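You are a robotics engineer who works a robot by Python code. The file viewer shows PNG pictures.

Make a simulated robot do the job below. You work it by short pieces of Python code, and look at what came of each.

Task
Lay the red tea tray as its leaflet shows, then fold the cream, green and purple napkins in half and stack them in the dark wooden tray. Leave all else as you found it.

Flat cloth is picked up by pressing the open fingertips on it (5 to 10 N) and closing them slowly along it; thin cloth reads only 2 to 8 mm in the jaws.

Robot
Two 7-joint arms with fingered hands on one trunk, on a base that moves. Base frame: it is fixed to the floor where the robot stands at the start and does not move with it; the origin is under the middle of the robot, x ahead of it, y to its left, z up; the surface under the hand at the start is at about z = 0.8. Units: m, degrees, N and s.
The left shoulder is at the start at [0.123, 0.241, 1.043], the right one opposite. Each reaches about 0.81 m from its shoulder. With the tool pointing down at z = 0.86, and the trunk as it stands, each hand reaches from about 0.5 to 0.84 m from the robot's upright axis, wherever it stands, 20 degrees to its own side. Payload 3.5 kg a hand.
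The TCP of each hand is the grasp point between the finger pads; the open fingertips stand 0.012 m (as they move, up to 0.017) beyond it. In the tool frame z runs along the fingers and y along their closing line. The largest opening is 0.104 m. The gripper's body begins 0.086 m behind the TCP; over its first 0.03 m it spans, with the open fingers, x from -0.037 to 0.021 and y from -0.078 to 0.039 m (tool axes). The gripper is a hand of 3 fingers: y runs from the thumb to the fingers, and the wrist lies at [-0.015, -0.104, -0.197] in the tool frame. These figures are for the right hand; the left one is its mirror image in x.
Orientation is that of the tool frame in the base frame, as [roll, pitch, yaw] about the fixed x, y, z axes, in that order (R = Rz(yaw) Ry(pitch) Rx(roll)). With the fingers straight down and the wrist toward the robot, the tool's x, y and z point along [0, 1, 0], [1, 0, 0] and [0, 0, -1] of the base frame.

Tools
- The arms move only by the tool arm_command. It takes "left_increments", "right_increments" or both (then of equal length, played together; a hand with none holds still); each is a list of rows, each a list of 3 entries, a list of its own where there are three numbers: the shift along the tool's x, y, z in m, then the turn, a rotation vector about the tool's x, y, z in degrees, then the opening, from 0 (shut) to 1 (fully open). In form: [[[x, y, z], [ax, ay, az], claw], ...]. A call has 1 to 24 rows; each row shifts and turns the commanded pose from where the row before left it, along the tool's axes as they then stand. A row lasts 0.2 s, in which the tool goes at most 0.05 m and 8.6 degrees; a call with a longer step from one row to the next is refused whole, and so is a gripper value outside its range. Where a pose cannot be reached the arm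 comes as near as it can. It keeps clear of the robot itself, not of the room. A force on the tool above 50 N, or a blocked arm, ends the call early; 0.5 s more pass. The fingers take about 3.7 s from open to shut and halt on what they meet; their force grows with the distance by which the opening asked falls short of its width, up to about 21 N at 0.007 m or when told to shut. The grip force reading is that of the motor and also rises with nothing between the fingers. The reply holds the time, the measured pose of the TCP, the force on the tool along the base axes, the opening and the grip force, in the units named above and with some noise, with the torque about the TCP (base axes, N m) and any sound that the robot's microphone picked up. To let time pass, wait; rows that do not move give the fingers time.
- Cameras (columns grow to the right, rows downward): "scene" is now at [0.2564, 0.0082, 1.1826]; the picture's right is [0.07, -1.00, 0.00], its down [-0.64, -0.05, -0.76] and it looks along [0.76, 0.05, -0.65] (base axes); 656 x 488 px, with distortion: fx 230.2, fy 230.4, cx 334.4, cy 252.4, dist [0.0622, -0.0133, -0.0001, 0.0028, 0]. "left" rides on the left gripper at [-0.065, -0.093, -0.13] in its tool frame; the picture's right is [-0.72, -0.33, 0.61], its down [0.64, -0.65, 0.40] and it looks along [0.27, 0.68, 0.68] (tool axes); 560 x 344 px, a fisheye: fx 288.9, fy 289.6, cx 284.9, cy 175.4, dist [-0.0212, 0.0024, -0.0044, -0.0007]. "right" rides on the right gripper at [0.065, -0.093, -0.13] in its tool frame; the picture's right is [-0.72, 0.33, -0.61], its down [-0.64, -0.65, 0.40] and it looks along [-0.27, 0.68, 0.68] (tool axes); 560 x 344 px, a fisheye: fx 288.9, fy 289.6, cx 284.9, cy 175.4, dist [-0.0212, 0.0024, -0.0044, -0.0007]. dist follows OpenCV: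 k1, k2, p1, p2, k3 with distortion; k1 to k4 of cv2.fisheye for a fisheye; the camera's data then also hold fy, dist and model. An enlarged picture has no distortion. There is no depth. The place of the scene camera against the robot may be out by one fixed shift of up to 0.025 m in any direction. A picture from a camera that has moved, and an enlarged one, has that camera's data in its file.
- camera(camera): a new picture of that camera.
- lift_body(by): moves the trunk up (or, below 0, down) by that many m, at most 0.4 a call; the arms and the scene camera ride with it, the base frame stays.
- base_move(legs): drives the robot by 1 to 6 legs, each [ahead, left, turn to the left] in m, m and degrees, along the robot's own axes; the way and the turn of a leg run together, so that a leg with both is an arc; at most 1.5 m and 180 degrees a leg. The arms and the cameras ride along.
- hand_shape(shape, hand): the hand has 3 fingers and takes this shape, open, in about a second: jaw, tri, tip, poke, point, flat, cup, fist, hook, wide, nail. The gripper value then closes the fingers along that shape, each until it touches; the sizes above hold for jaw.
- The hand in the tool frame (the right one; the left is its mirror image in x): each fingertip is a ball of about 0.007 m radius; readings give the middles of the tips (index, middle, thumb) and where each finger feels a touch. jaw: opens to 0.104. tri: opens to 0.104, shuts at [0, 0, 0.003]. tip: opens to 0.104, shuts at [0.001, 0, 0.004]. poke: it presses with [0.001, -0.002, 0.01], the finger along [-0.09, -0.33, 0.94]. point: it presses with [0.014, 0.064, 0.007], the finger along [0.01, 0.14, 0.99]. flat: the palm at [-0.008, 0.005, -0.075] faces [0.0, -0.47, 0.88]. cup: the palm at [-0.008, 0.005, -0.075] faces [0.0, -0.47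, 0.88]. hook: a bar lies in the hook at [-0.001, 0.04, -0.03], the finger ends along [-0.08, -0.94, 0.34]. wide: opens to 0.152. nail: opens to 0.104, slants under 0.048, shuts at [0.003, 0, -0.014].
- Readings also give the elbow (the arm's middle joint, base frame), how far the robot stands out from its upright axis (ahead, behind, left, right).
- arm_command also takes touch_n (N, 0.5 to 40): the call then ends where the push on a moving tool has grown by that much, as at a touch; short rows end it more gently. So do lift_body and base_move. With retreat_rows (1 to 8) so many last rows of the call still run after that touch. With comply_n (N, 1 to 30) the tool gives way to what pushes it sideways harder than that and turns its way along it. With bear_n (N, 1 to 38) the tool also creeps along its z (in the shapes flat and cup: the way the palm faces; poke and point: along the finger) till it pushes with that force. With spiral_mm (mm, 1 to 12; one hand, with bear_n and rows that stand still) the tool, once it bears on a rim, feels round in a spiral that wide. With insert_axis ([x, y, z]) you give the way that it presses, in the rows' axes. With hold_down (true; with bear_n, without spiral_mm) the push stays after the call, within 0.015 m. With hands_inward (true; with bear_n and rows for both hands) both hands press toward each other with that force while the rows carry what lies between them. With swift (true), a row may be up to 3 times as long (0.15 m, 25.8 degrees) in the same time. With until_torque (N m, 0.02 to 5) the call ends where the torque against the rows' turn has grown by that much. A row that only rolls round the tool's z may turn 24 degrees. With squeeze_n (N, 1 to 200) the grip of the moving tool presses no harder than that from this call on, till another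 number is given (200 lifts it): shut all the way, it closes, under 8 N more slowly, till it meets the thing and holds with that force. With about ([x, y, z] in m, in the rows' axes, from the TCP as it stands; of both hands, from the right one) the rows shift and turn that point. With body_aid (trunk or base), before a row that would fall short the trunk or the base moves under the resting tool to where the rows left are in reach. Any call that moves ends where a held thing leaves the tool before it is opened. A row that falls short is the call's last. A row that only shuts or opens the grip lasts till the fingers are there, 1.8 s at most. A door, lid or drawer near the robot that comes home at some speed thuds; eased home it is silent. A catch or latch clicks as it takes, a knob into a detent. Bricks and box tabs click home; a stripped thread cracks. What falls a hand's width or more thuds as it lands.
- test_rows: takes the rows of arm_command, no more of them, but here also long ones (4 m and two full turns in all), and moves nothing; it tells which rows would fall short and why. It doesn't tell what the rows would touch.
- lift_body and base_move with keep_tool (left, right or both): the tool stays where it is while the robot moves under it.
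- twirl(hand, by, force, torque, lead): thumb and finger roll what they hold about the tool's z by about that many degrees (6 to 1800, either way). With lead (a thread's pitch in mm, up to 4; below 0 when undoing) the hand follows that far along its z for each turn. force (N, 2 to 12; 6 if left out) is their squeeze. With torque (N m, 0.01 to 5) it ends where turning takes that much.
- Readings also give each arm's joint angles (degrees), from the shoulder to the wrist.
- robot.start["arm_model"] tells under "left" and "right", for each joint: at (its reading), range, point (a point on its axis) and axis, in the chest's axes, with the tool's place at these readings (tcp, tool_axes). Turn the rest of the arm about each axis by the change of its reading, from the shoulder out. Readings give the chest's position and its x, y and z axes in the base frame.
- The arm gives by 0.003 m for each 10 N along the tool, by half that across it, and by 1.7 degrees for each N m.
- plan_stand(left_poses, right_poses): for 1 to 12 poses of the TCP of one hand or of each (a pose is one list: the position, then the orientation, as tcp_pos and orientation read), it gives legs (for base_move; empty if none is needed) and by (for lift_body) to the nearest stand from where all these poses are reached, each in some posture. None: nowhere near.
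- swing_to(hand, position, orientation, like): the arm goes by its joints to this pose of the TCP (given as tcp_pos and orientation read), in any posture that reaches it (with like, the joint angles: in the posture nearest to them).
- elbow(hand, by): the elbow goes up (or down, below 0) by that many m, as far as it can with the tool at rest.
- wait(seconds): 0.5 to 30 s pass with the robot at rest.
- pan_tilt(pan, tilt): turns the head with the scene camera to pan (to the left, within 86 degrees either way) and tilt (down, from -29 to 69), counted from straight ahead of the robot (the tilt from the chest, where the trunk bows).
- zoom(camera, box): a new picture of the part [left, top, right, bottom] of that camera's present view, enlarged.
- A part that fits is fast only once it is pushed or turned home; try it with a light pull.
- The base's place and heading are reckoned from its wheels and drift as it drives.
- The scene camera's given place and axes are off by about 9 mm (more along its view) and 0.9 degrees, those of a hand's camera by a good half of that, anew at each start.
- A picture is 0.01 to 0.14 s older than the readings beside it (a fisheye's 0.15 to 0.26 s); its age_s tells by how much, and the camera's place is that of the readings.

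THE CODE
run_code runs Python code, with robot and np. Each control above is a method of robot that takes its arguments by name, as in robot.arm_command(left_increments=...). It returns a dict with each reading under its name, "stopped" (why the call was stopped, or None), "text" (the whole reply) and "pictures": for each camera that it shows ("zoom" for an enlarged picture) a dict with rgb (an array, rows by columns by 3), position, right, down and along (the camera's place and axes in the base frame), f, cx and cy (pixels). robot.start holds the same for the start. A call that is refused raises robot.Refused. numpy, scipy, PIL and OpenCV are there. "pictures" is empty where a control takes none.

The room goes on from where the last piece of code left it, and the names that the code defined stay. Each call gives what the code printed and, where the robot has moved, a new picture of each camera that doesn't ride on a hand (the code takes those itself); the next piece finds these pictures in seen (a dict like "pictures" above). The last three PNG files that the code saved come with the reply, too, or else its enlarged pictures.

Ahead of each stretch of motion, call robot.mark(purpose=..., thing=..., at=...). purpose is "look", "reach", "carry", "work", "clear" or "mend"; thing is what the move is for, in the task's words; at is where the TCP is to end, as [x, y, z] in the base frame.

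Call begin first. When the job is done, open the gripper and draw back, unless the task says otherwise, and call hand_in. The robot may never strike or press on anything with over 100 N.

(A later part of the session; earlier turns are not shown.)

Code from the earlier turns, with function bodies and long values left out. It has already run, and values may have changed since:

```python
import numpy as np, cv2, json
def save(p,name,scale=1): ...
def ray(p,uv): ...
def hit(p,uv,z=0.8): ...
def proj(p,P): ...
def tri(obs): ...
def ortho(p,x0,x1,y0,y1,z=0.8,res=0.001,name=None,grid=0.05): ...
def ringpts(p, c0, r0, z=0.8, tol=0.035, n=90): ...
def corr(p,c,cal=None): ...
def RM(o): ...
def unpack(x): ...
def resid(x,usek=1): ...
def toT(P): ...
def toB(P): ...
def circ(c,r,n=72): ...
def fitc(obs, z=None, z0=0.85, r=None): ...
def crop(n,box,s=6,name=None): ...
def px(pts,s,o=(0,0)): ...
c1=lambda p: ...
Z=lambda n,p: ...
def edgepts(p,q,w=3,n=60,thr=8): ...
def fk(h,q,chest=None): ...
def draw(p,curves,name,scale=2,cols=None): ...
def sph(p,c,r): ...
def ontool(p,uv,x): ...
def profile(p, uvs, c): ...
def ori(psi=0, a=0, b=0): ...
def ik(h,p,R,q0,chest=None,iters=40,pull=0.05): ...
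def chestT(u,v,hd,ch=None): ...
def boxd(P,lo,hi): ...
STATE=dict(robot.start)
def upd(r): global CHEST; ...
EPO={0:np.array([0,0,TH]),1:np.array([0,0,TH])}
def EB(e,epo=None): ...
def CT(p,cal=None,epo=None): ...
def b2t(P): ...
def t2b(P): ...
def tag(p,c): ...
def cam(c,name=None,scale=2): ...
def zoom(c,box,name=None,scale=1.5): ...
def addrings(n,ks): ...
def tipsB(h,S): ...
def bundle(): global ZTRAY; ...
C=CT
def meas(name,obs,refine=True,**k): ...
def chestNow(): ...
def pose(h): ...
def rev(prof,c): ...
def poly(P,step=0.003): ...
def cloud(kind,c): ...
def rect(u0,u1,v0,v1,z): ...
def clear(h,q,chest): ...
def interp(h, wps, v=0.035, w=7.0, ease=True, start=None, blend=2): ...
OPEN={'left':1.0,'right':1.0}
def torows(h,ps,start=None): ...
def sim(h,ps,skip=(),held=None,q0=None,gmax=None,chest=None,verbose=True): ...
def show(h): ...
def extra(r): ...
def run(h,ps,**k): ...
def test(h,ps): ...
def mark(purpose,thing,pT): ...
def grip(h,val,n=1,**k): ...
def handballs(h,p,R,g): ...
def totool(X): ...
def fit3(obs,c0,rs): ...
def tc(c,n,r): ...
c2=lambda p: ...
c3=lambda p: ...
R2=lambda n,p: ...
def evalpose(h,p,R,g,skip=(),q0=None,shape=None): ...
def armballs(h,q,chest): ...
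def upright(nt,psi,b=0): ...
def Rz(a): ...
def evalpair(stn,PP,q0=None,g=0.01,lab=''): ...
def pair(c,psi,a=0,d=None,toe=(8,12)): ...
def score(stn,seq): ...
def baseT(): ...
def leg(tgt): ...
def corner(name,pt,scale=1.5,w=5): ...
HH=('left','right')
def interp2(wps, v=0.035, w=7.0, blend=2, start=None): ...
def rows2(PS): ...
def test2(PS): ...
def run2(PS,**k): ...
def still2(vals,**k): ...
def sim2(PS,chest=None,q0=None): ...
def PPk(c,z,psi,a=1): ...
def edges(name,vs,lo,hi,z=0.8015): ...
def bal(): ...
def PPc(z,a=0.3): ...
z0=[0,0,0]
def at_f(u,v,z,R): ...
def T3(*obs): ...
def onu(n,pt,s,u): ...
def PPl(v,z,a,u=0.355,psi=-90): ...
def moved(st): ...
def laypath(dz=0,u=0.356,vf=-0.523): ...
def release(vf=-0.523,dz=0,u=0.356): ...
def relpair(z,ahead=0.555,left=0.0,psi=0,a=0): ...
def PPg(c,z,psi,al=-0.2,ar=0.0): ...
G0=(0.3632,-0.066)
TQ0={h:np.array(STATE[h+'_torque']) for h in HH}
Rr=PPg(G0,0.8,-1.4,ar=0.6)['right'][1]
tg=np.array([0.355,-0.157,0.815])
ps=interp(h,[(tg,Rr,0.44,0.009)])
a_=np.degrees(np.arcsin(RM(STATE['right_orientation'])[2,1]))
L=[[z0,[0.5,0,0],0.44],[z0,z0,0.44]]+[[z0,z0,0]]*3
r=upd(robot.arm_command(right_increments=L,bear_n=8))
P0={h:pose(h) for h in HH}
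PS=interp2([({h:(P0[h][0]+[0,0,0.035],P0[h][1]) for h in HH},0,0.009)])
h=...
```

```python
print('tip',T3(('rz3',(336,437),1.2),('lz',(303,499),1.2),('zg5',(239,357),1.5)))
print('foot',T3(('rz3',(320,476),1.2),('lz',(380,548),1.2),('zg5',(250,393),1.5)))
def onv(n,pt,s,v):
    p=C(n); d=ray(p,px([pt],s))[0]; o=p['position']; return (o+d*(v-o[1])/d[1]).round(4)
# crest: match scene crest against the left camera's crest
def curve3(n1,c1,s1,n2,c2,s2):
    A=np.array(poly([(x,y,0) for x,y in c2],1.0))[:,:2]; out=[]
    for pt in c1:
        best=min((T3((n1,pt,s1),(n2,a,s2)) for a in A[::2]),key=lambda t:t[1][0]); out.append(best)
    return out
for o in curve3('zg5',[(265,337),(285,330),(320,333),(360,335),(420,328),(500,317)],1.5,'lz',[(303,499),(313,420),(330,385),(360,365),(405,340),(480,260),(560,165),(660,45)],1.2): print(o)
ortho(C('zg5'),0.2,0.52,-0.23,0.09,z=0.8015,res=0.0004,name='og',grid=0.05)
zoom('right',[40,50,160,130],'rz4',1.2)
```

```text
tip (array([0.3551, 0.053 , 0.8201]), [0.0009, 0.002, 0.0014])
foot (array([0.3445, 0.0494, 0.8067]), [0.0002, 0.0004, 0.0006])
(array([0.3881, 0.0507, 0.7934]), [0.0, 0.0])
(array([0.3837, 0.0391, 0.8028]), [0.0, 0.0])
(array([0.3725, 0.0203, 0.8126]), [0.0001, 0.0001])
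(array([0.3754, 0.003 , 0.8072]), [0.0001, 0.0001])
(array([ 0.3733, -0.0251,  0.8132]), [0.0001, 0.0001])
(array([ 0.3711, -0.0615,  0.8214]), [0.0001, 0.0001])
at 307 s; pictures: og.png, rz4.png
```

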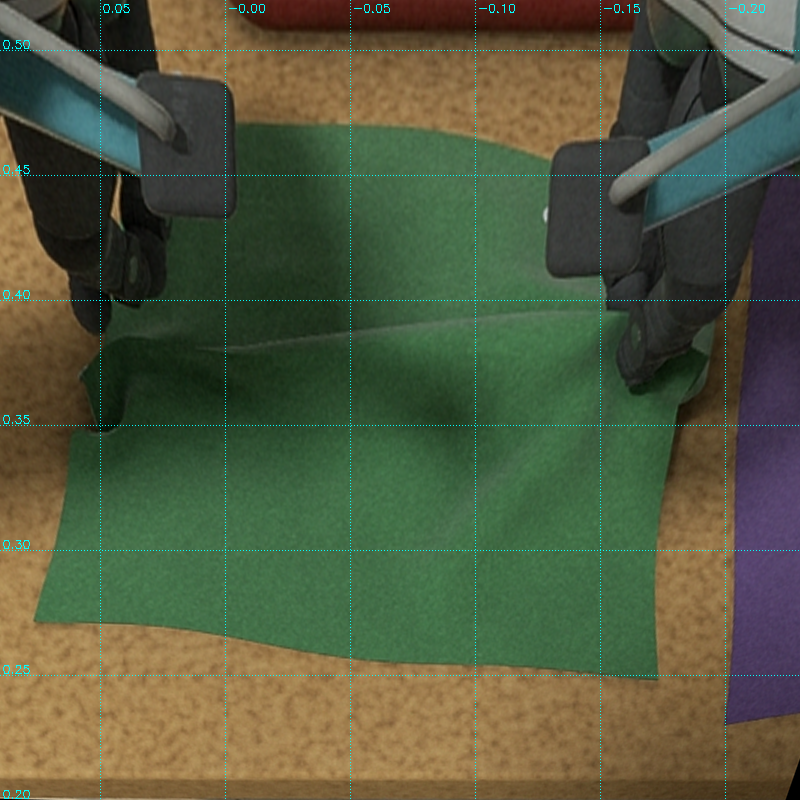

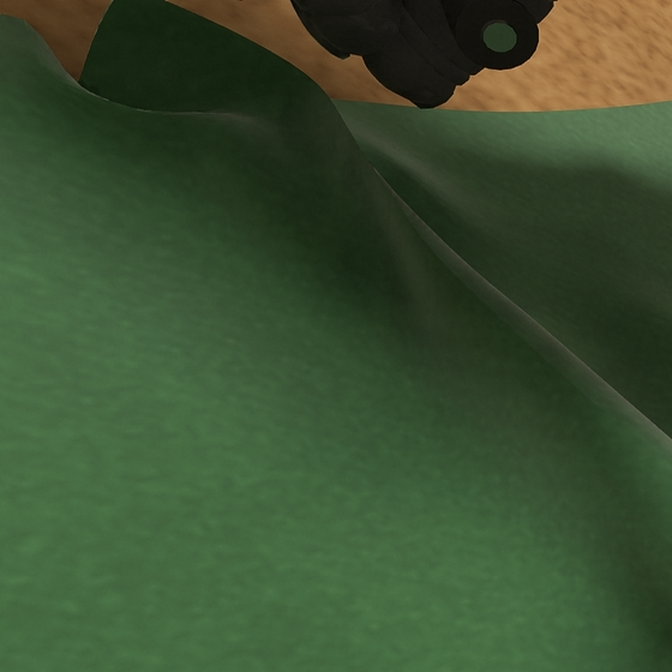

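```python
h='left'; p,R=pose(h); Rl=PPg(G0,0.8,-1.4,al=0.0)['left'][1]; tg=np.array([0.368,0.031,0.8147])
mark('mend','green napkin',tg)
ps=[(np.r_[tg[:2],0.841],Rl,0.36)]*3+[(np.r_[tg[:2],z],Rl,0.36) for z in (0.834,0.825,0.818,0.8147)]
run(h,ps); print(STATE['left_fingertips'])
zoom('right',[0,0,180,130],'rz3',1.2)
r=grip(h,0,2); bal()
zoom('right',[0,0,180,130],'rz4',1.2); zoom('left',[200,140,400,300],'lz',1.2)
```

```text
> left joints allow a turn about the tool's z of: [210.0, -120.0]
left T [0.3679 0.0307 0.8148] z [-0.002 -0.001 -1.   ] y [ 0.99  -0.142 -0.002] F [-0.1, 0.3, -0.2] gap 0.0354 gf 0.0 q [80.3, 32.5, -65.5, 116.4, 39.5, -92.4, 63.4] elb [0.183 0.316 0.935] clr [0.243 0.368 0.709 0.08 ] stop None
[[-0.0062, 0.0261, 0.0046], [0.0107, 0.0256, 0.0036], [0.0009, -0.0268, 0.0033]]
  > left_mean force: [-0.04, 0.35, 0.22] | right_mean force: [-0.79, 0.08, -0.55] | left joints allow a turn about the tool's z of: [210.0, -120.0]
left T [0.3682 0.0309 0.8157] z [-0.    -0.002 -1.   ] y [ 0.99  -0.142 -0.   ] F [0.4, 0.7, 1.6] gap 0.0 gf 21.1 q [80.4, 32.5, -65.4, 116.4, 39.6, -92.4, 63.3] elb [0.183 0.316 0.935] clr [0.242 0.368 0.71  0.08 ] stop None
  tips [[-0.0068, 0.0029, 0.0041], [0.0121, -0.0018, 0.0028], [-0.0007, -0.0082, 0.0039]]
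left tool tq [ 0.11   0.051 -0.04 ] tool F [ 0.6  0.6 -1.6] cop y -0.069 a -0.00 z 0.8157 gap 0.0 [[-0.0068, 0.0029, 0.0041], [0.0121, -0.0018, 0.0028], [-0.0007, -0.0082, 0.0039]]
right tool tq [-0.127  0.017  0.02 ] tool F [ 0.4 -0.8  0.6] cop y 0.254 a 0.30 z 0.8417 gap 0.002 [[0.0073, 0.0031, 0.0019], [-0.0082, -0.0007, 0.0031], [0.004, -0.012, 0.0019]]
at 311 s; pictures: scene, rz3.png, rz4.png, lz.png
```

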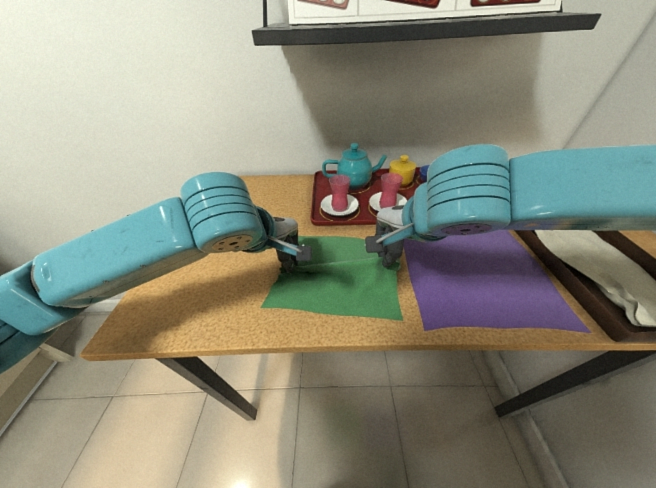

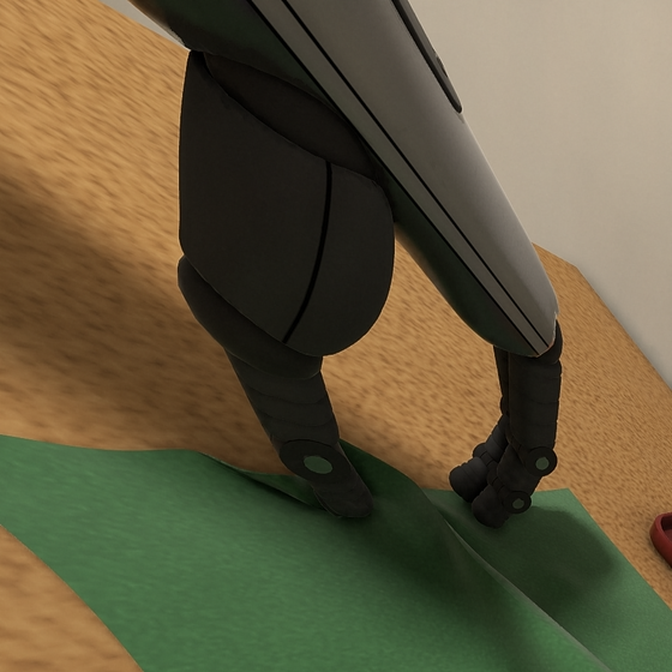

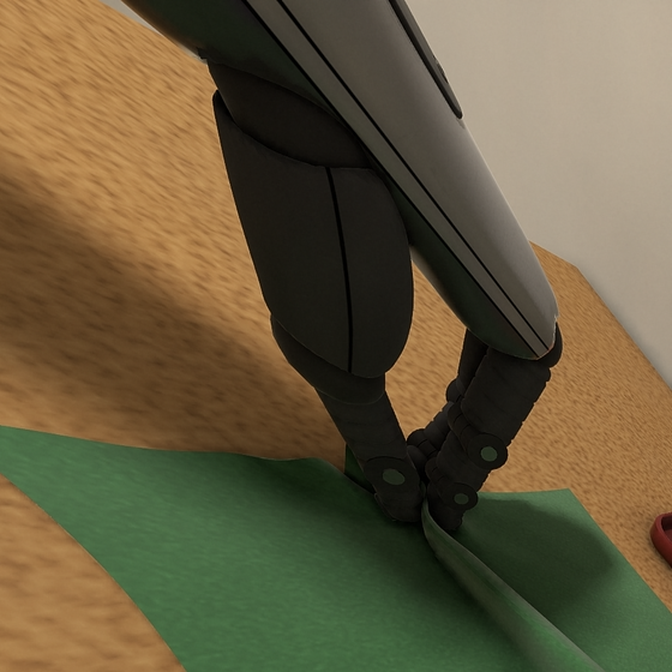

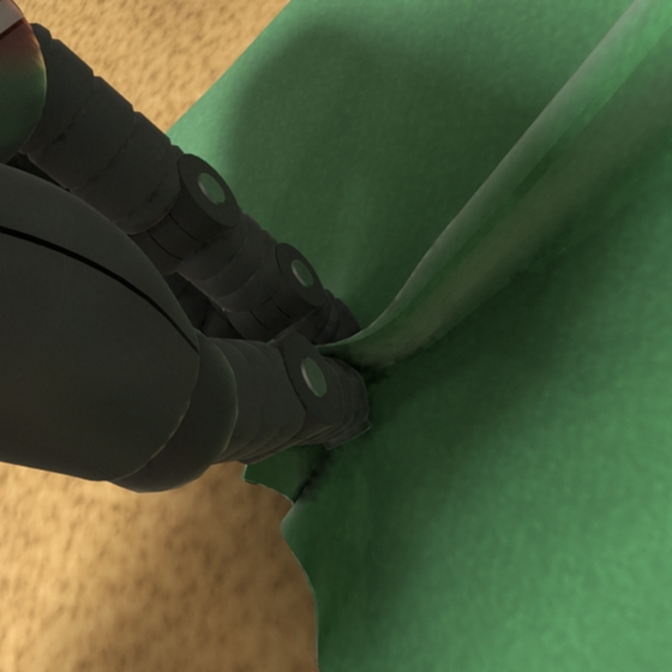

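```python
mark('work','green napkin',(0.364,-0.158,0.955))
P0={h:pose(h) for h in HH}
PS=interp2([({'left':(P0['left'][0]+[0,0,0.03],P0['left'][1]),'right':(P0['right'][0]+[0,0,0.006],P0['right'][1])},0,0.012),(PPk((0.364,-0.063),0.955,-1,0),0,0.02)])
for h in HH: PS[h]+= [PS[h][-1]]*2
run2(PS); bal()
zoom('scene',[225,140,445,304],'zc8',1.5); cam('left','l70'); cam('right','r70')
```

```text
> left_mean force: [-0.18, -0.96, -1.09] | right_mean force: [-1.12, 0.53, -0.34] | left joints allow a turn about the tool's z of: [150.0, -140.0] | right joints allow a turn about the tool's z of: [140.0, -40.0]
left T [0.3646 0.0317 0.954 ] z [-0.002 -0.001 -1.   ] y [ 0.99  -0.142 -0.002] F [-0.3, -1.0, -1.2] gap 0.0 gf 20.7 q [100.0, 30.3, -60.7, 113.5, 58.7, -102.7, 63.4] elb [0.21  0.307 1.027] clr [0.166 0.371 0.71  0.172] stop None
right T [ 0.3619 -0.158   0.9552] z [ 0.003  0.002 -1.   ] y [0.99  0.142 0.003] F [-1.0, 0.3, -0.4] gap 0.002 gf 21.3 q [121.3, 34.6, -86.1, 112.8, -108.9, 83.4, -109.7] elb [ 0.178 -0.452  1.113] clr [0.169 0.375 0.25  0.208] stop None
left tool tq [-0.026  0.096 -0.05 ] tool F [-0.9 -0.6  1.2] cop y 0.053 a -0.10 z 0.954 gap 0.0 [[-0.0068, 0.0029, 0.0041], [0.0118, -0.001, 0.0033], [0.0004, -0.0072, 0.0041]]
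right tool tq [-0.077  0.011  0.04 ] tool F [ 0.8 -0.7  0.4] cop y 0.155 a 0.20 z 0.9552 gap 0.002 [[0.0073, 0.0031, 0.0019], [-0.0082, -0.0007, 0.0031], [0.004, -0.012, 0.0019]]
at 314 s; pictures: scene, zc8.png, l70.png, r70.png
```

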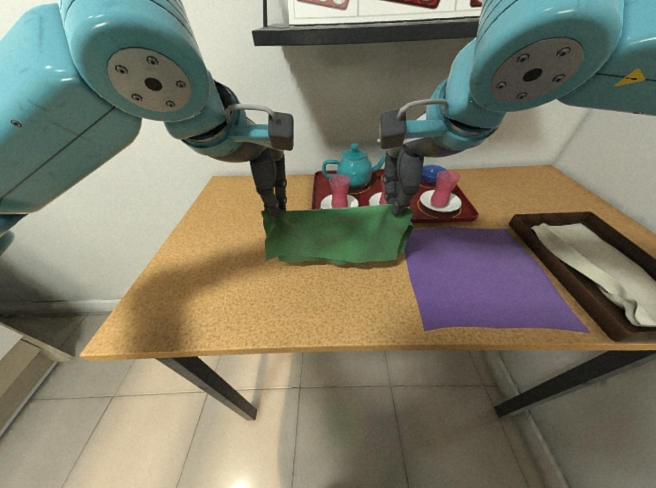

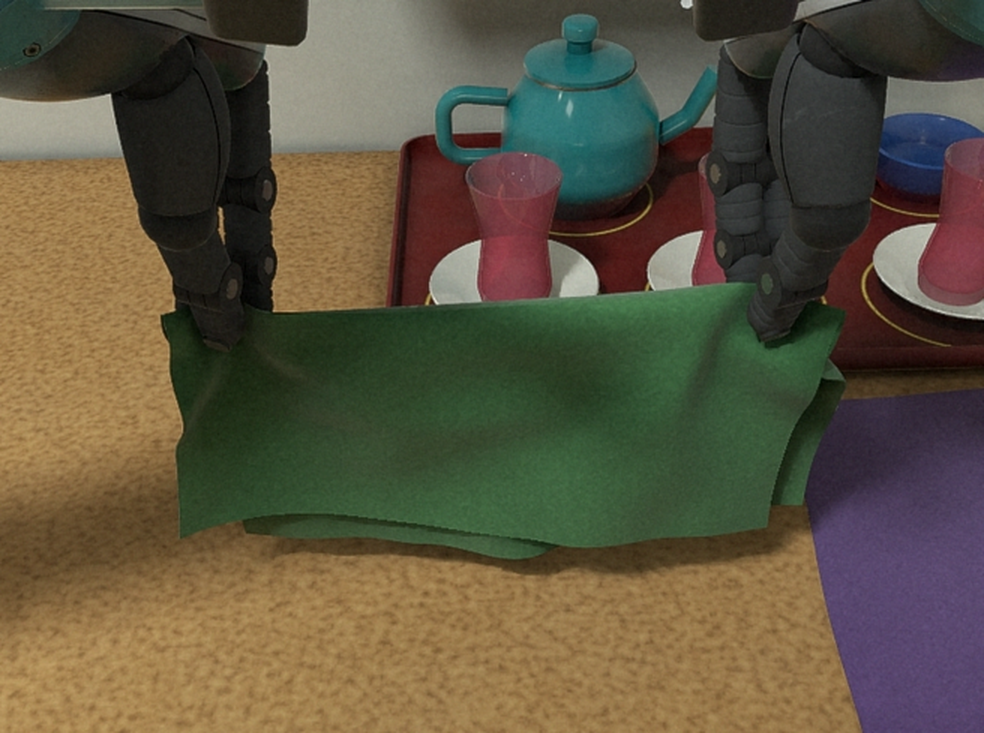

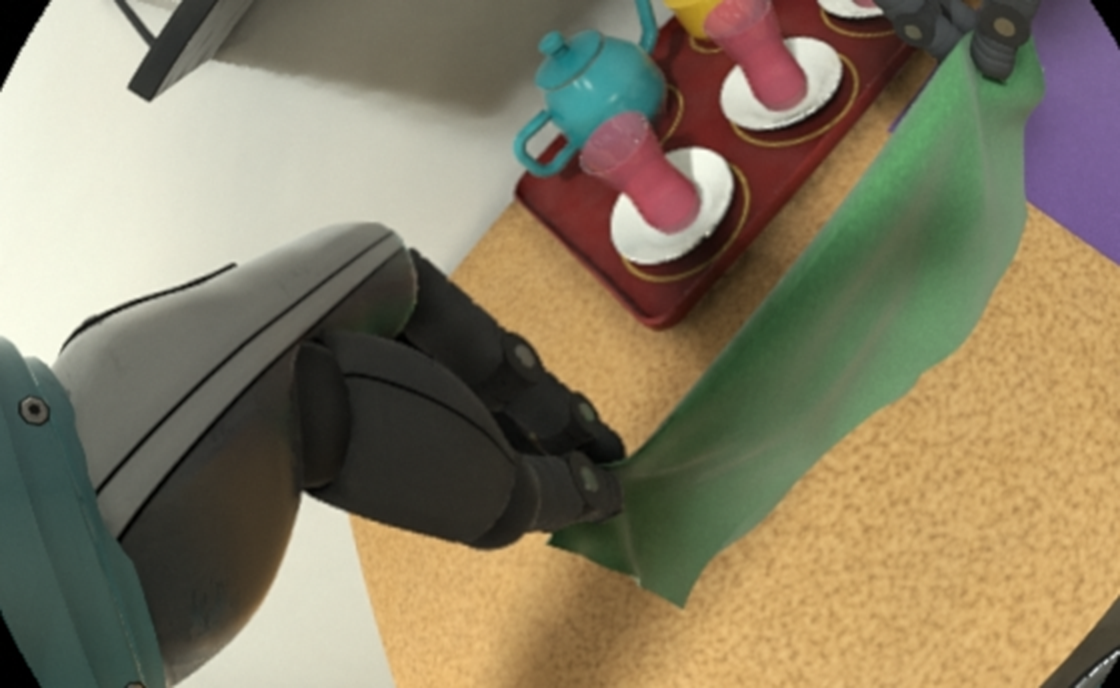

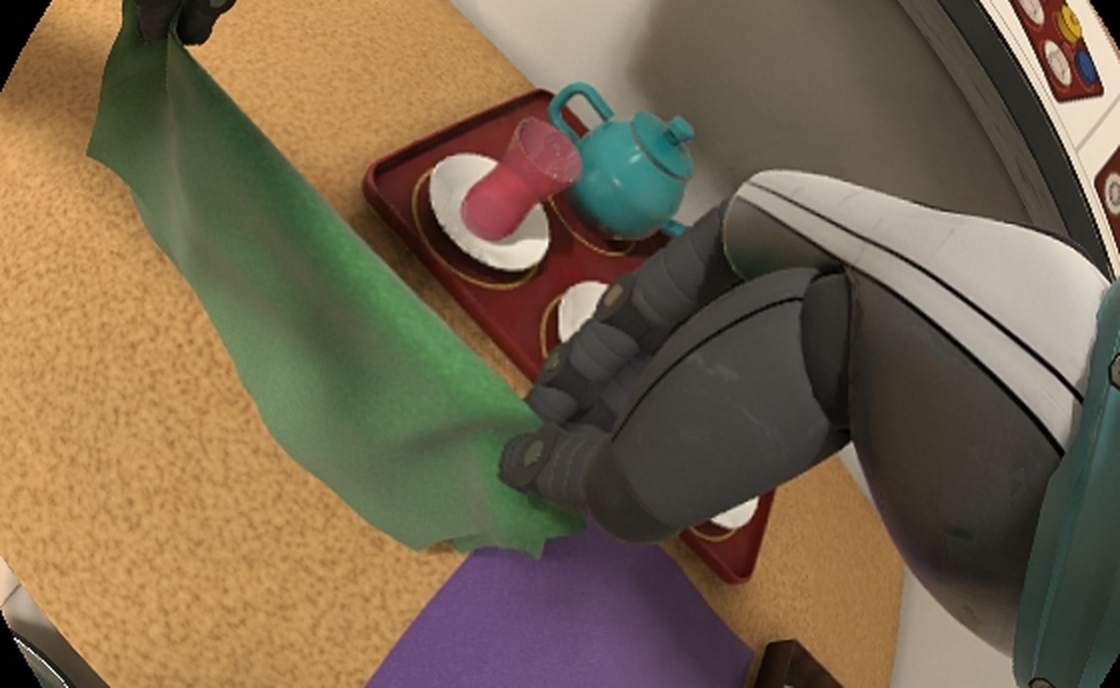

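```python
print('NL',T3(('zc8',(180,539),1.5),('l70',(683,607),2),('r70',(87,153),2)))
print('NR',T3(('zc8',(767,526),1.5),('r70',(417,551),2)))
print('topL',T3(('zc8',(162,314),1.5),('l70',(548,543),2)))
for u in (0.35,0.36,0.37): print(u,'FL',onu('zc8',(246,533),1.5,u),'FR',onu('zc8',(803,504),1.5,u),'mid',onu('zc8',(520,559),1.5,u))
zoom('scene',[250,195,320,275],'za',1.2); zoom('scene',[360,195,430,275],'zb',1.2); zoom('right',[170,200,310,300],'rz',1.2)
```

```text
NL (array([0.351 , 0.0703, 0.8492]), [0.0007, 0.0011, 0.0004])
NR (array([ 0.353 , -0.1736,  0.8446]), [0.0004, 0.0004])
topL (array([0.3513, 0.0504, 0.9607]), [0.0005, 0.0005])
0.35 FL [0.35   0.0429 0.8526] FR [ 0.35   -0.1845  0.8605] mid [ 0.35   -0.0698  0.8315]
0.36 FL [0.36   0.0464 0.8418] FR [ 0.36   -0.1888  0.85  ] mid [ 0.36   -0.0701  0.82  ]
0.37 FL [0.37   0.0499 0.831 ] FR [ 0.37   -0.1932  0.8395] mid [ 0.37   -0.0705  0.8085]
at 314 s; pictures: za.png, zb.png, rz.png
```

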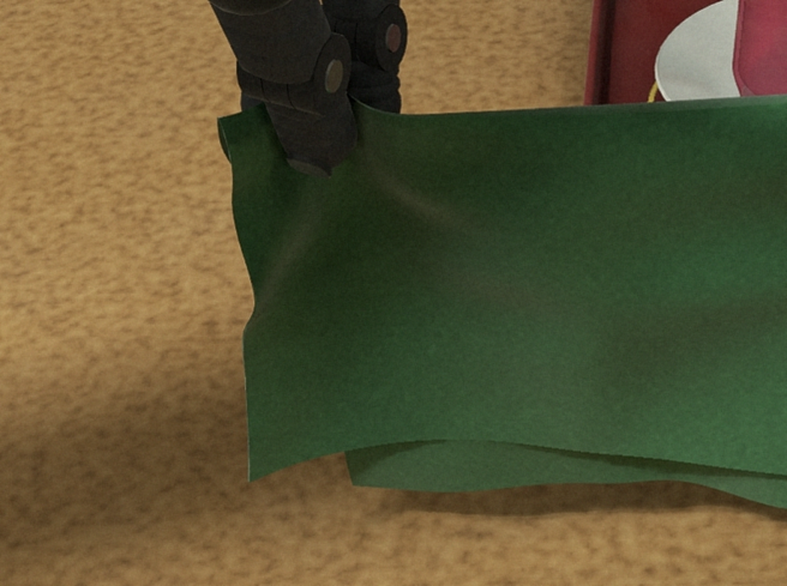

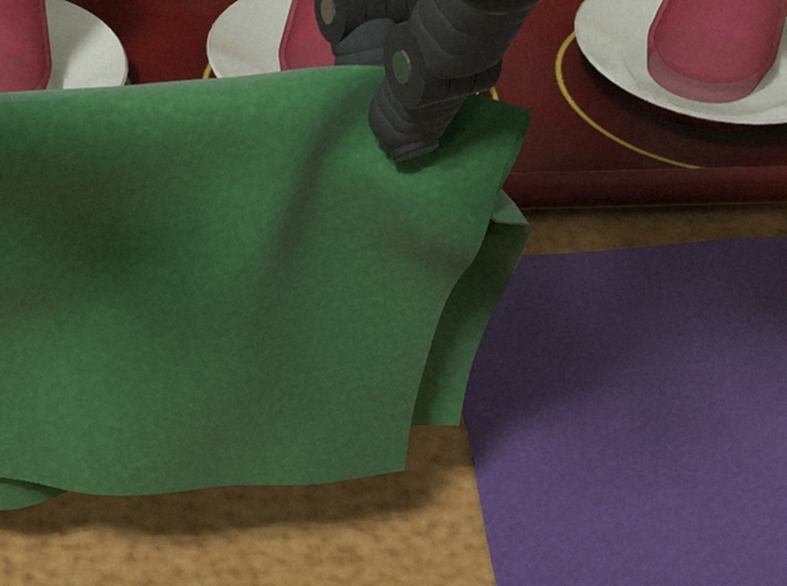

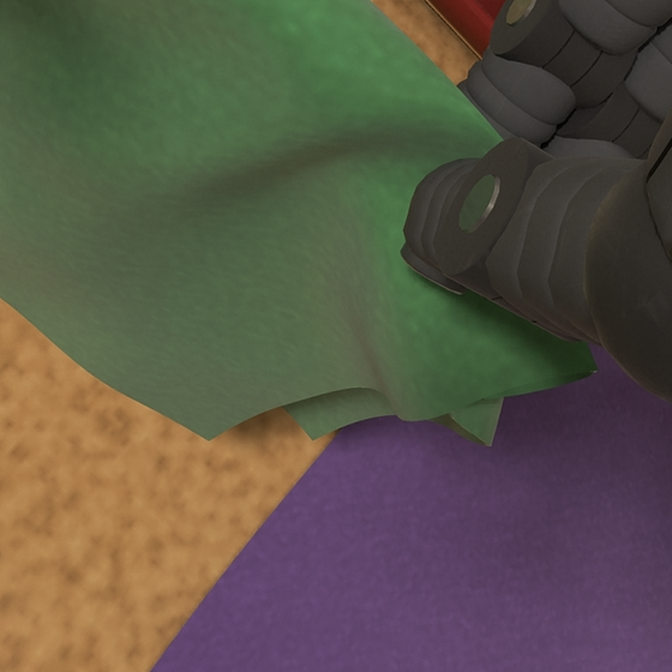

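```python
mark('carry','green napkin',(0.257,-0.519,0.827))
r=upd(robot.base_move(legs=[leg((-0.085,-0.03,-58))])); extra(r); print(baseT(),r['stopped'])
EPO[5]=EPO[4].copy(); EP=5
zoom('scene',[100,220,340,420],'zp5',1.5)
PS=interp2([(PPl(-0.58,0.965,12,0.316,-79),0,0.025),(PPl(-0.655,0.955,20,0.352),0,0.02)],w=4)
for h in HH: PS[h]+=[PS[h][-1]]
sim2(PS); t=robot.test_rows(**rows2(PS))['text']; print(t[:100])
ortho(C('zp5'),0.2,0.52,-0.5,-0.18,z=0.801,res=0.0005,name='op',grid=0.05)
```

```text
[ -0.0884  -0.0305 -58.0389] None
left 14 rows; ikerr 0.0000 q_end [103  12 -54  34  80 -53 -28] qmin [100  12 -62  34  58 -99 -28] qmax [103  34 -54 112  80 -53  60] 
   {}
right 14 rows; ikerr 0.0000 q_end [ 124    1 -105   69 -126   86  -89] qmin [ 122    1 -105   69 -126   84 -108] qmax [ 125   33  -87  112 -110   88  -89] 
   {}
every row is in reach
left fingertips at the last pose, as now bent (base frame): [[0.665, -0.427, 0
at 318 s; pictures: scene, zp5.png, op.png
```

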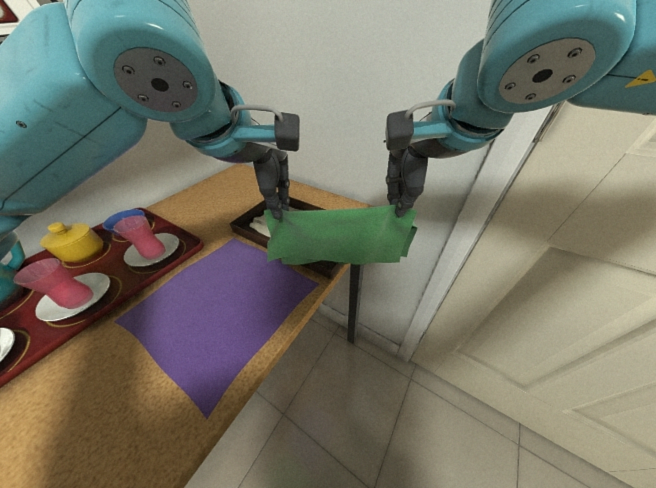

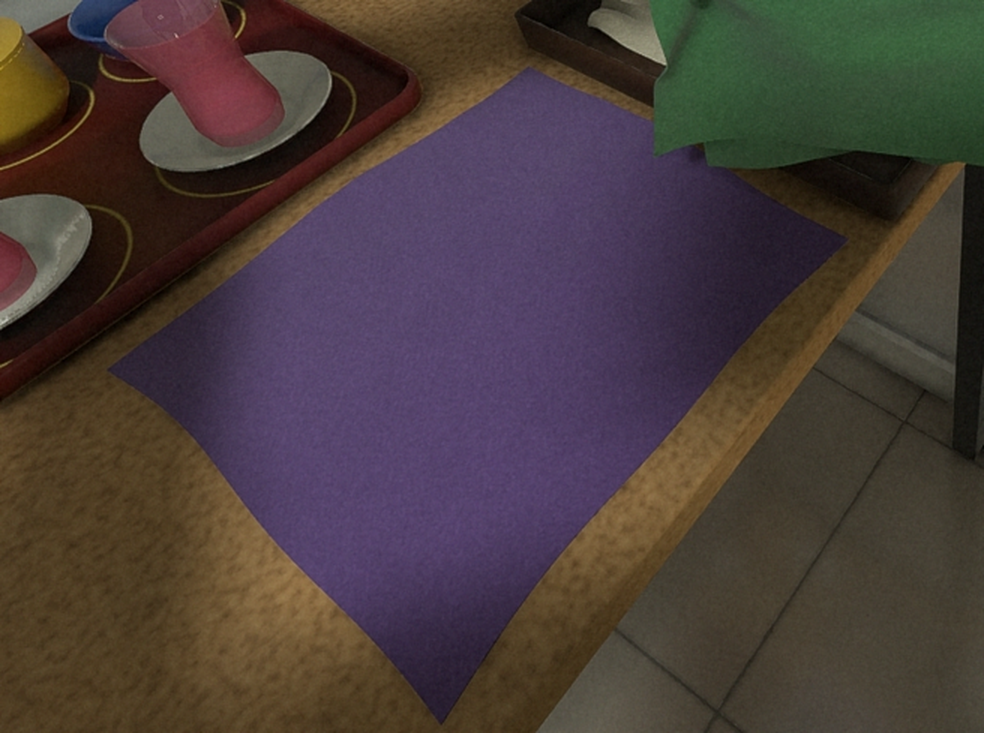

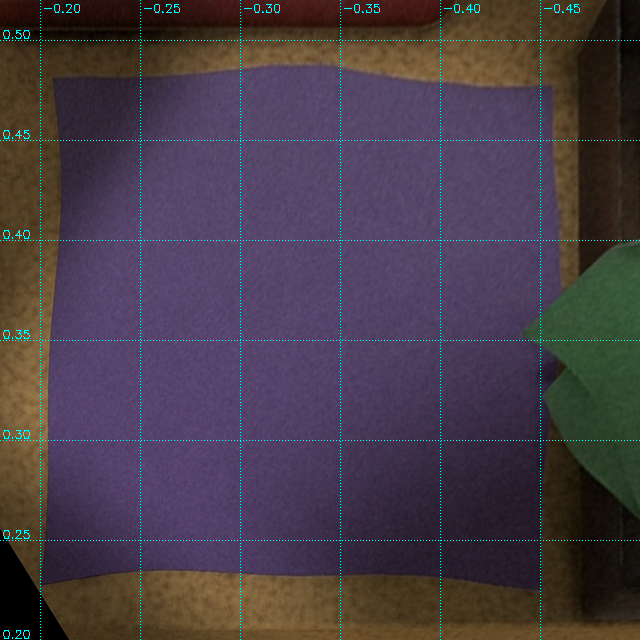

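```python
run2(PS)
zoom('scene',[215,130,415,279],'zt',1.5); cam('left','l71'); cam('right','r71')
```

```text
> left joints allow a turn about the tool's z of: [0.0, -80.0] | right joints allow a turn about the tool's z of: [40.0, -70.0]
left T [ 0.4466 -0.6553  0.9551] z [ 0.001 -0.343 -0.939] y [-0.12  -0.933  0.34 ] F [-1.2, 0.9, -0.9] gap 0.0 gf 20.4 q [102.5, 11.8, -50.9, 34.4, 77.0, -53.9, -28.1] elb [ 0.376 -0.238  1.04 ] clr [0.047 0.262 0.085 0.182] stop None
right T [ 0.2573 -0.6546  0.9556] z [ 0.004 -0.34  -0.94 ] y [ 0.159 -0.928  0.337] F [1.1, 1.6, 0.1] gap 0.0018 gf 21.2 q [120.2, 2.3, -98.5, 69.1, -131.3, 89.4, -91.0] elb [-0.055 -0.502  1.11 ] clr [0.248 0.455 0.086 0.21 ] stop None
at 322 s; pictures: scene, zt.png, l71.png, r71.png
```

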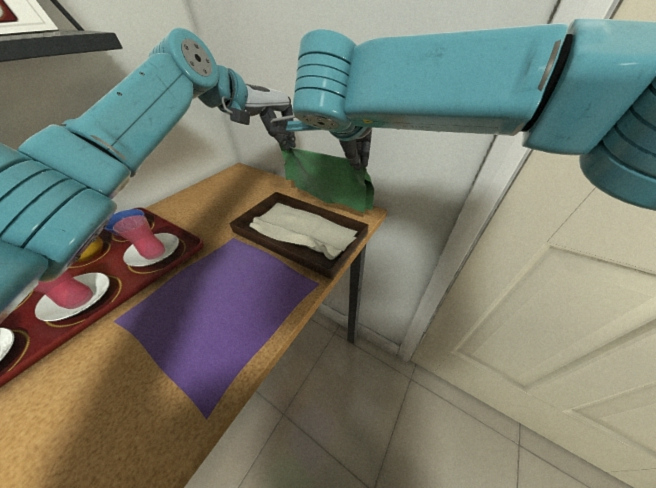

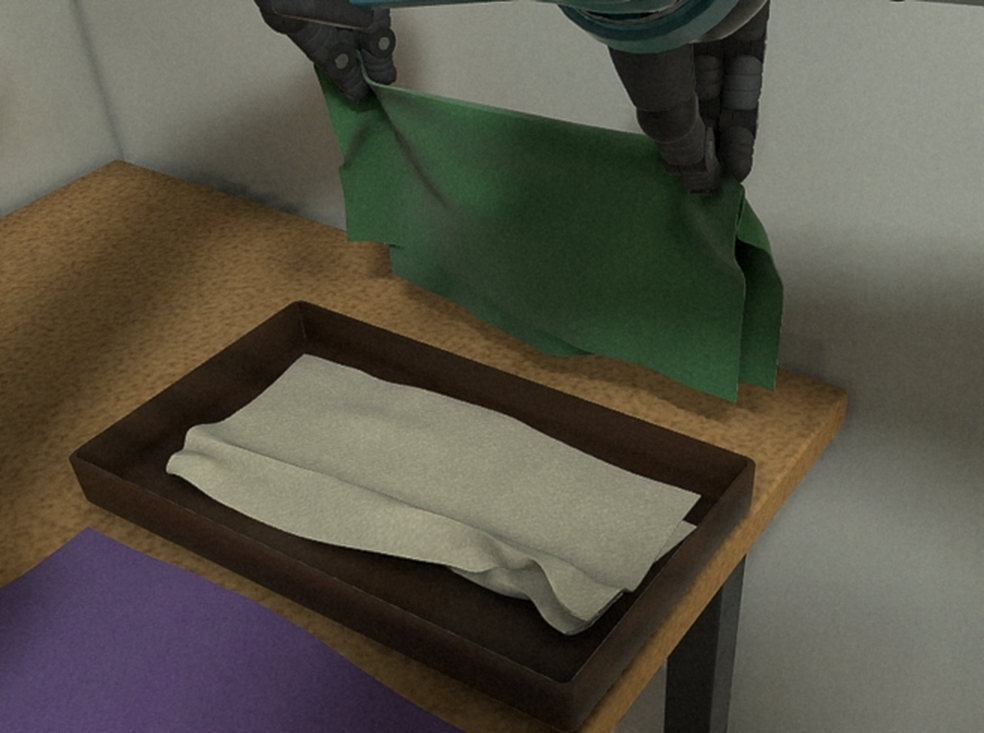

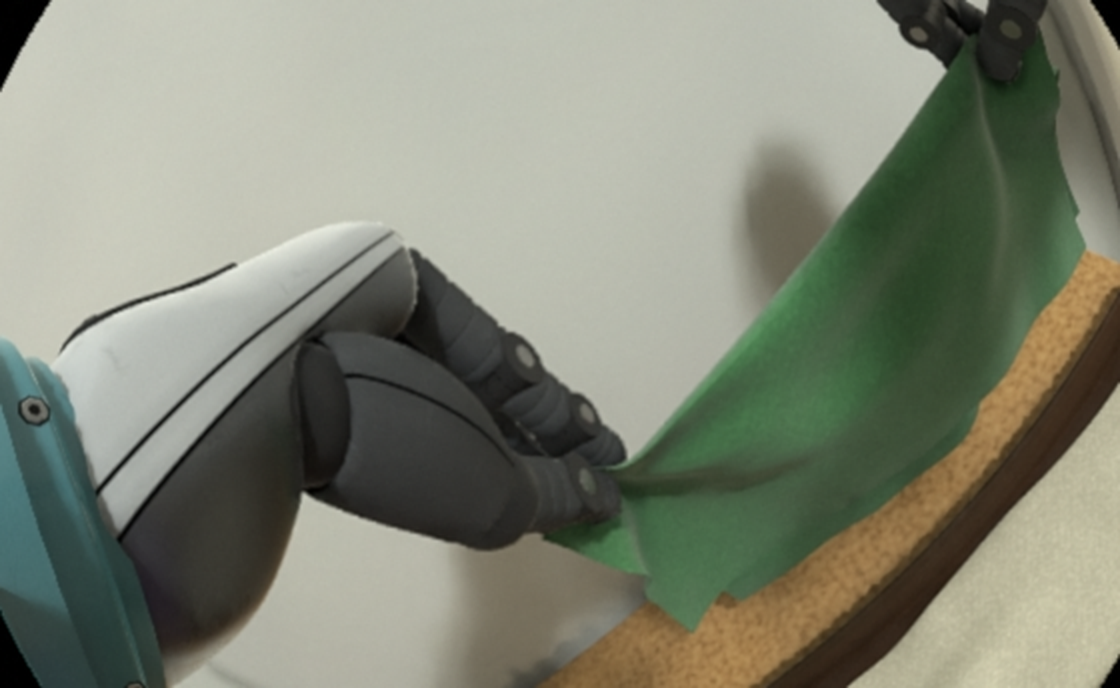

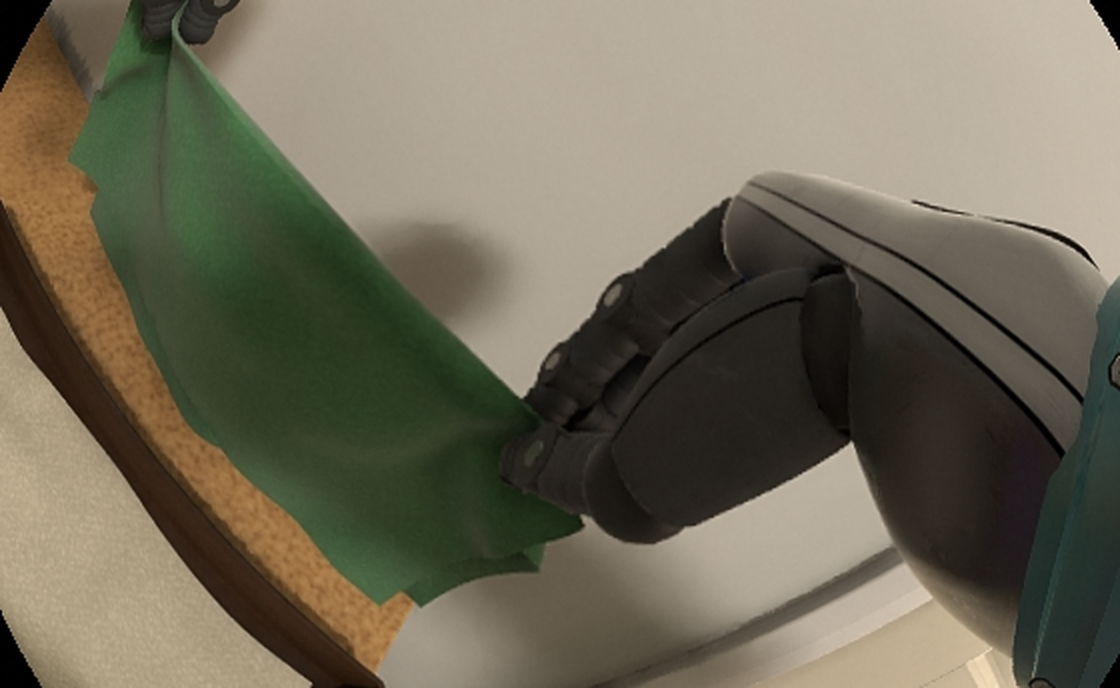

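```python
print('NL',T3(('zt',(348,241),1.5),('l71',(693,631),2),('r71',(67,158),2)))
print('FL',T3(('zt',(393,275),1.5),('l71',(738,601),2),('r71',(90,212),2)))
print('NR',T3(('zt',(737,402),1.5),('l71',(1085,250),2),('r71',(381,605),2)))
print('FR',T3(('zt',(774,391),1.5),('r71',(421,607),2)))
print('mid',T3(('zt',(555,355),1.5),('l71',(963,441),2),('r71',(190,425),2)))
print('cream tops',hit(*Z('zt',[(303,354),(700,494),(696,527)]),0.809).round(4))
print('tray',hit(*Z('zt',[(70,459),(300,301),(755,461),(570,690)]),0.823).round(4))
def laypath(dz=0,u=0.356,vf=-0.523,z0=0.912):
    return [(PPl(-0.654,z0,22,u),0,0.015),(PPl(-0.62,0.892,24,u),0,0.013),(PPl(-0.575,0.857+dz/2,26,u),0,0.013),(PPl(vf-0.018,0.828+dz,27,u),0,0.011),(PPl(vf,0.821+dz,27,u),0,0.007)]
PS=interp2(laypath(0.007,0.352,-0.516,0.922))
for h in HH: PS[h]+=[PS[h][-1]]
sim2(PS); t=robot.test_rows(**rows2(PS))['text']; print(t[:60])
RS=release(-0.514,0.008,0.352); sim2(RS)
```

```text
NL (array([ 0.4843, -0.664 ,  0.8508]), [0.0033, 0.0009, 0.0034])
FL (array([ 0.4692, -0.68  ,  0.8254]), [0.0028, 0.0008, 0.0032])
NR (array([ 0.2376, -0.6601,  0.8315]), [0.0026, 0.0011, 0.0015])
FR (array([ 0.2231, -0.6709,  0.837 ]), [0.0021, 0.0021])
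mid (array([ 0.3466, -0.6601,  0.8219]), [0.0047, 0.0013, 0.0041])
cream tops [[ 0.4767 -0.611   0.809 ]
 [ 0.232  -0.618   0.809 ]
 [ 0.2225 -0.5965  0.809 ]]
tray [[ 0.497  -0.4717  0.823 ]
 [ 0.4974 -0.6356  0.823 ]
 [ 0.2139 -0.6374  0.823 ]
 [ 0.213  -0.4748  0.823 ]]
left 20 rows; ikerr 0.0000 q_end [ 68  45 -48  90  69 -38 -10] qmin [ 68  13 -51  36  69 -53 -28] qmax [101  45 -48  90  77 -38 -10] 
   {'woodrim': (0.0112, 18), 'table': (0.0147, 19)}
right 20 rows; ikerr 0.0000 q_end [ 117  -13 -117   86 -129   99  -56] qmin [ 117  -13 -117   70 -134   88  -90] qmax [ 120    2 -100   86 -129  100  -56] 
   {'woodrim': (0.0113, 19), 'table': (0.0147, 19)}
every row is in reach
left fingertips at the last pose, as n
left 11 rows; ikerr 0.0000 q_end [ 82  52 -48  99  77 -62  -1] qmin [ 69  47 -49  92  70 -62  -9] qmax [ 82  53 -48  99  77 -37  -1] 
   {'woodrim': (0.0048, 4), 'table': (0.0177, 0)}
right 11 rows; ikerr 0.0000 q_end [ 126  -10 -101   89 -114  103  -63] qmin [ 110  -12 -111   86 -139  103  -63] qmax [ 126  -10 -100   89 -114  107  -60] 
   {'woodrim': (0.0048, 4), 'table': (0.0177, 0)}
at 322 s; pictures: scene
```

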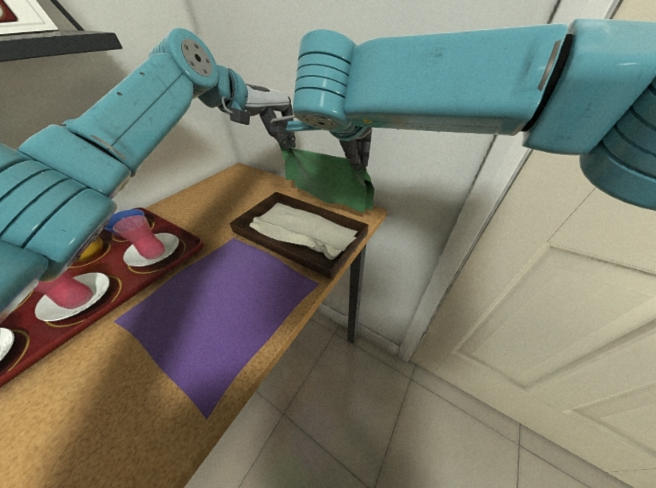

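```python
zoom('scene',[215,130,415,279],'zt',1.5); cam('left','l71'); cam('right','r71')
```

```text
at 322 s; pictures: zt.png, l71.png, r71.png
```

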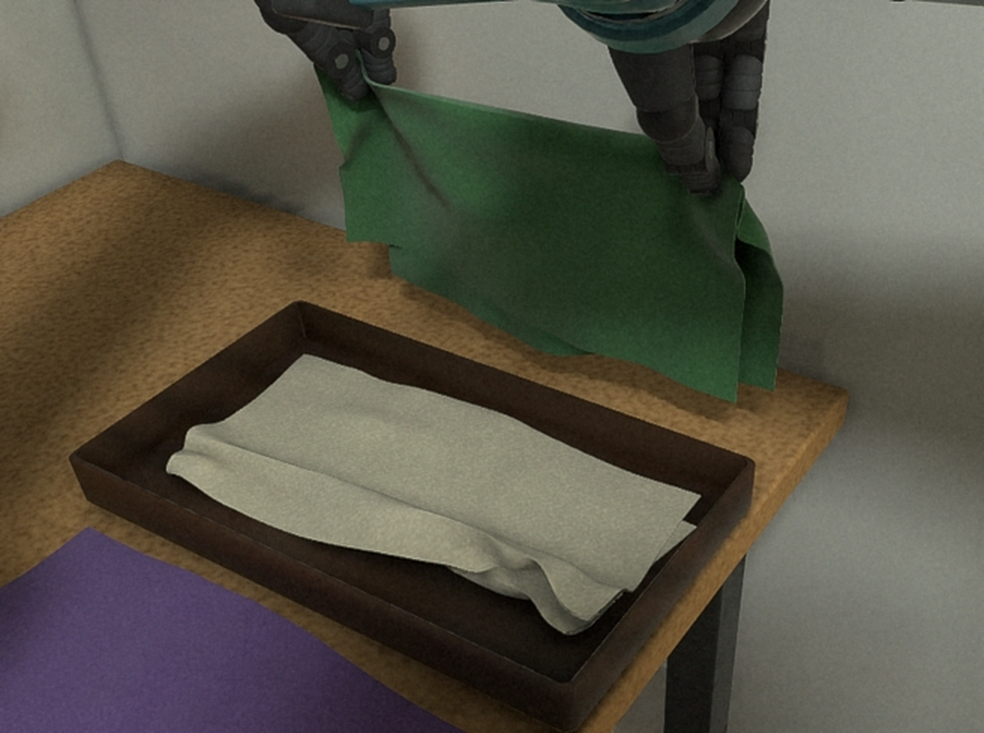

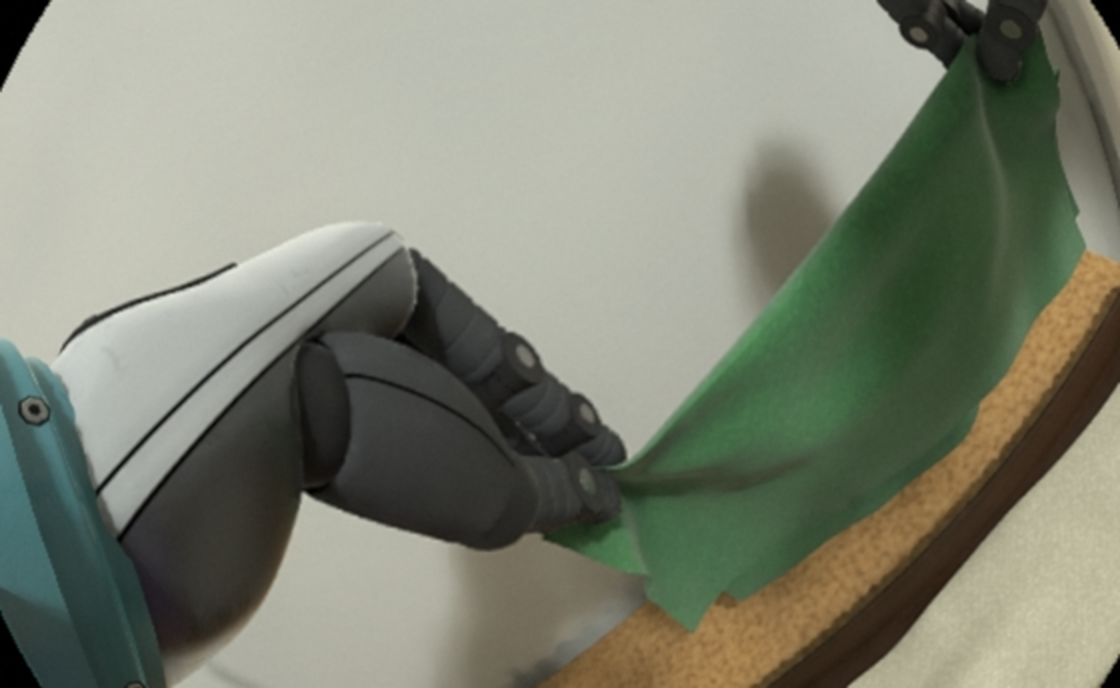

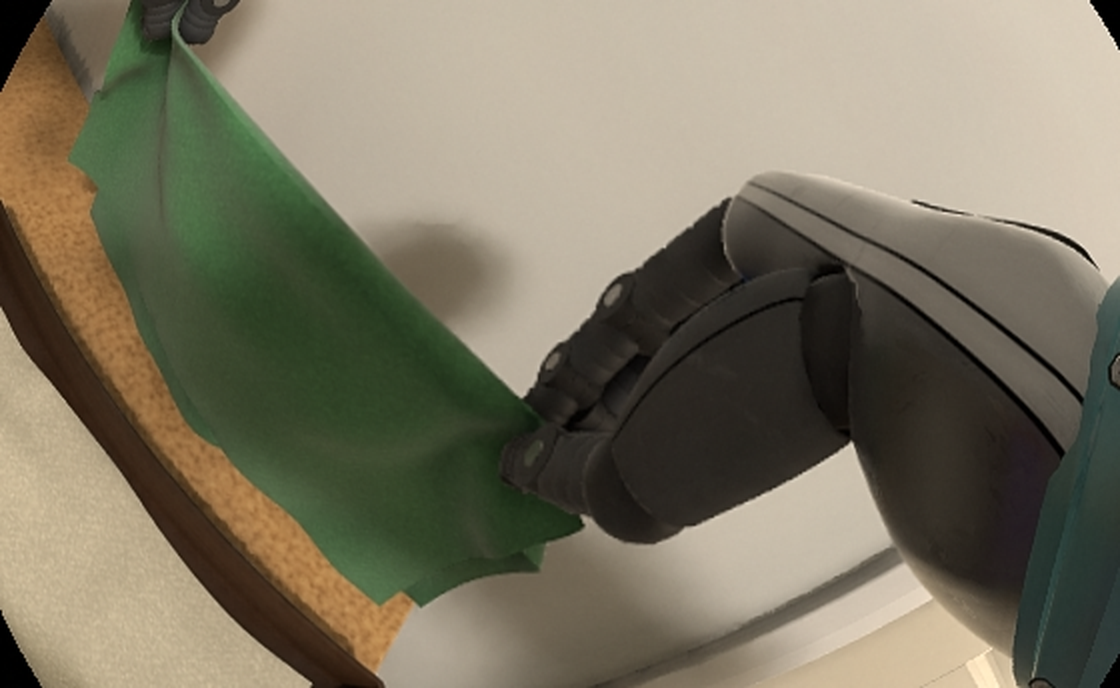

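```python
print('NL',T3(('l71',(693,631),2),('r71',(67,158),2)))
print('FL',T3(('l71',(738,601),2),('r71',(90,212),2)))
print('NR',T3(('l71',(1085,250),2),('r71',(381,605),2)))
PS=interp2(laypath(0.007,0.352,-0.514,0.924))
for h in HH: PS[h]+=[PS[h][-1]]
run2(PS)
zoom('scene',[215,130,415,279],'zt',1.5); zoom('left',[260,10,540,280],'lz',1.3); zoom('right',[50,0,330,280],'rz',1.3)
```

```text
NL (array([ 0.4815, -0.6587,  0.857 ]), [0.0013, 0.0013])
FL (array([ 0.4672, -0.675 ,  0.8312]), [0.0014, 0.0014])
NR (array([ 0.2387, -0.6585,  0.8319]), [0.0001, 0.0001])
  > left joints allow a turn about the tool's z of: [100.0, -120.0] | right joints allow a turn about the tool's z of: [40.0, -100.0]
left T [ 0.4472 -0.5131  0.8289] z [ 0.001 -0.453 -0.891] y [-0.118 -0.885  0.45 ] F [-1.6, 0.6, -1.5] gap 0.0 gf 20.9 q [68.1, 46.1, -49.0, 91.1, 69.4, -36.8, -9.2] elb [ 0.454 -0.056  0.919] clr [0.138 0.262 0.239 0.064] stop None
right T [ 0.257  -0.5138  0.8272] z [ 0.002 -0.453 -0.891] y [ 0.154 -0.881  0.448] F [2.6, 1.7, 0.9] gap 0.0018 gf 20.7 q [103.1, -8.0, -103.0, 85.5, -148.2, 110.0, -68.2] elb [-0.011 -0.472  1.02 ] clr [0.316 0.454 0.23  0.078] stop None
at 326 s; pictures: scene, zt.png, lz.png, rz.png
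```

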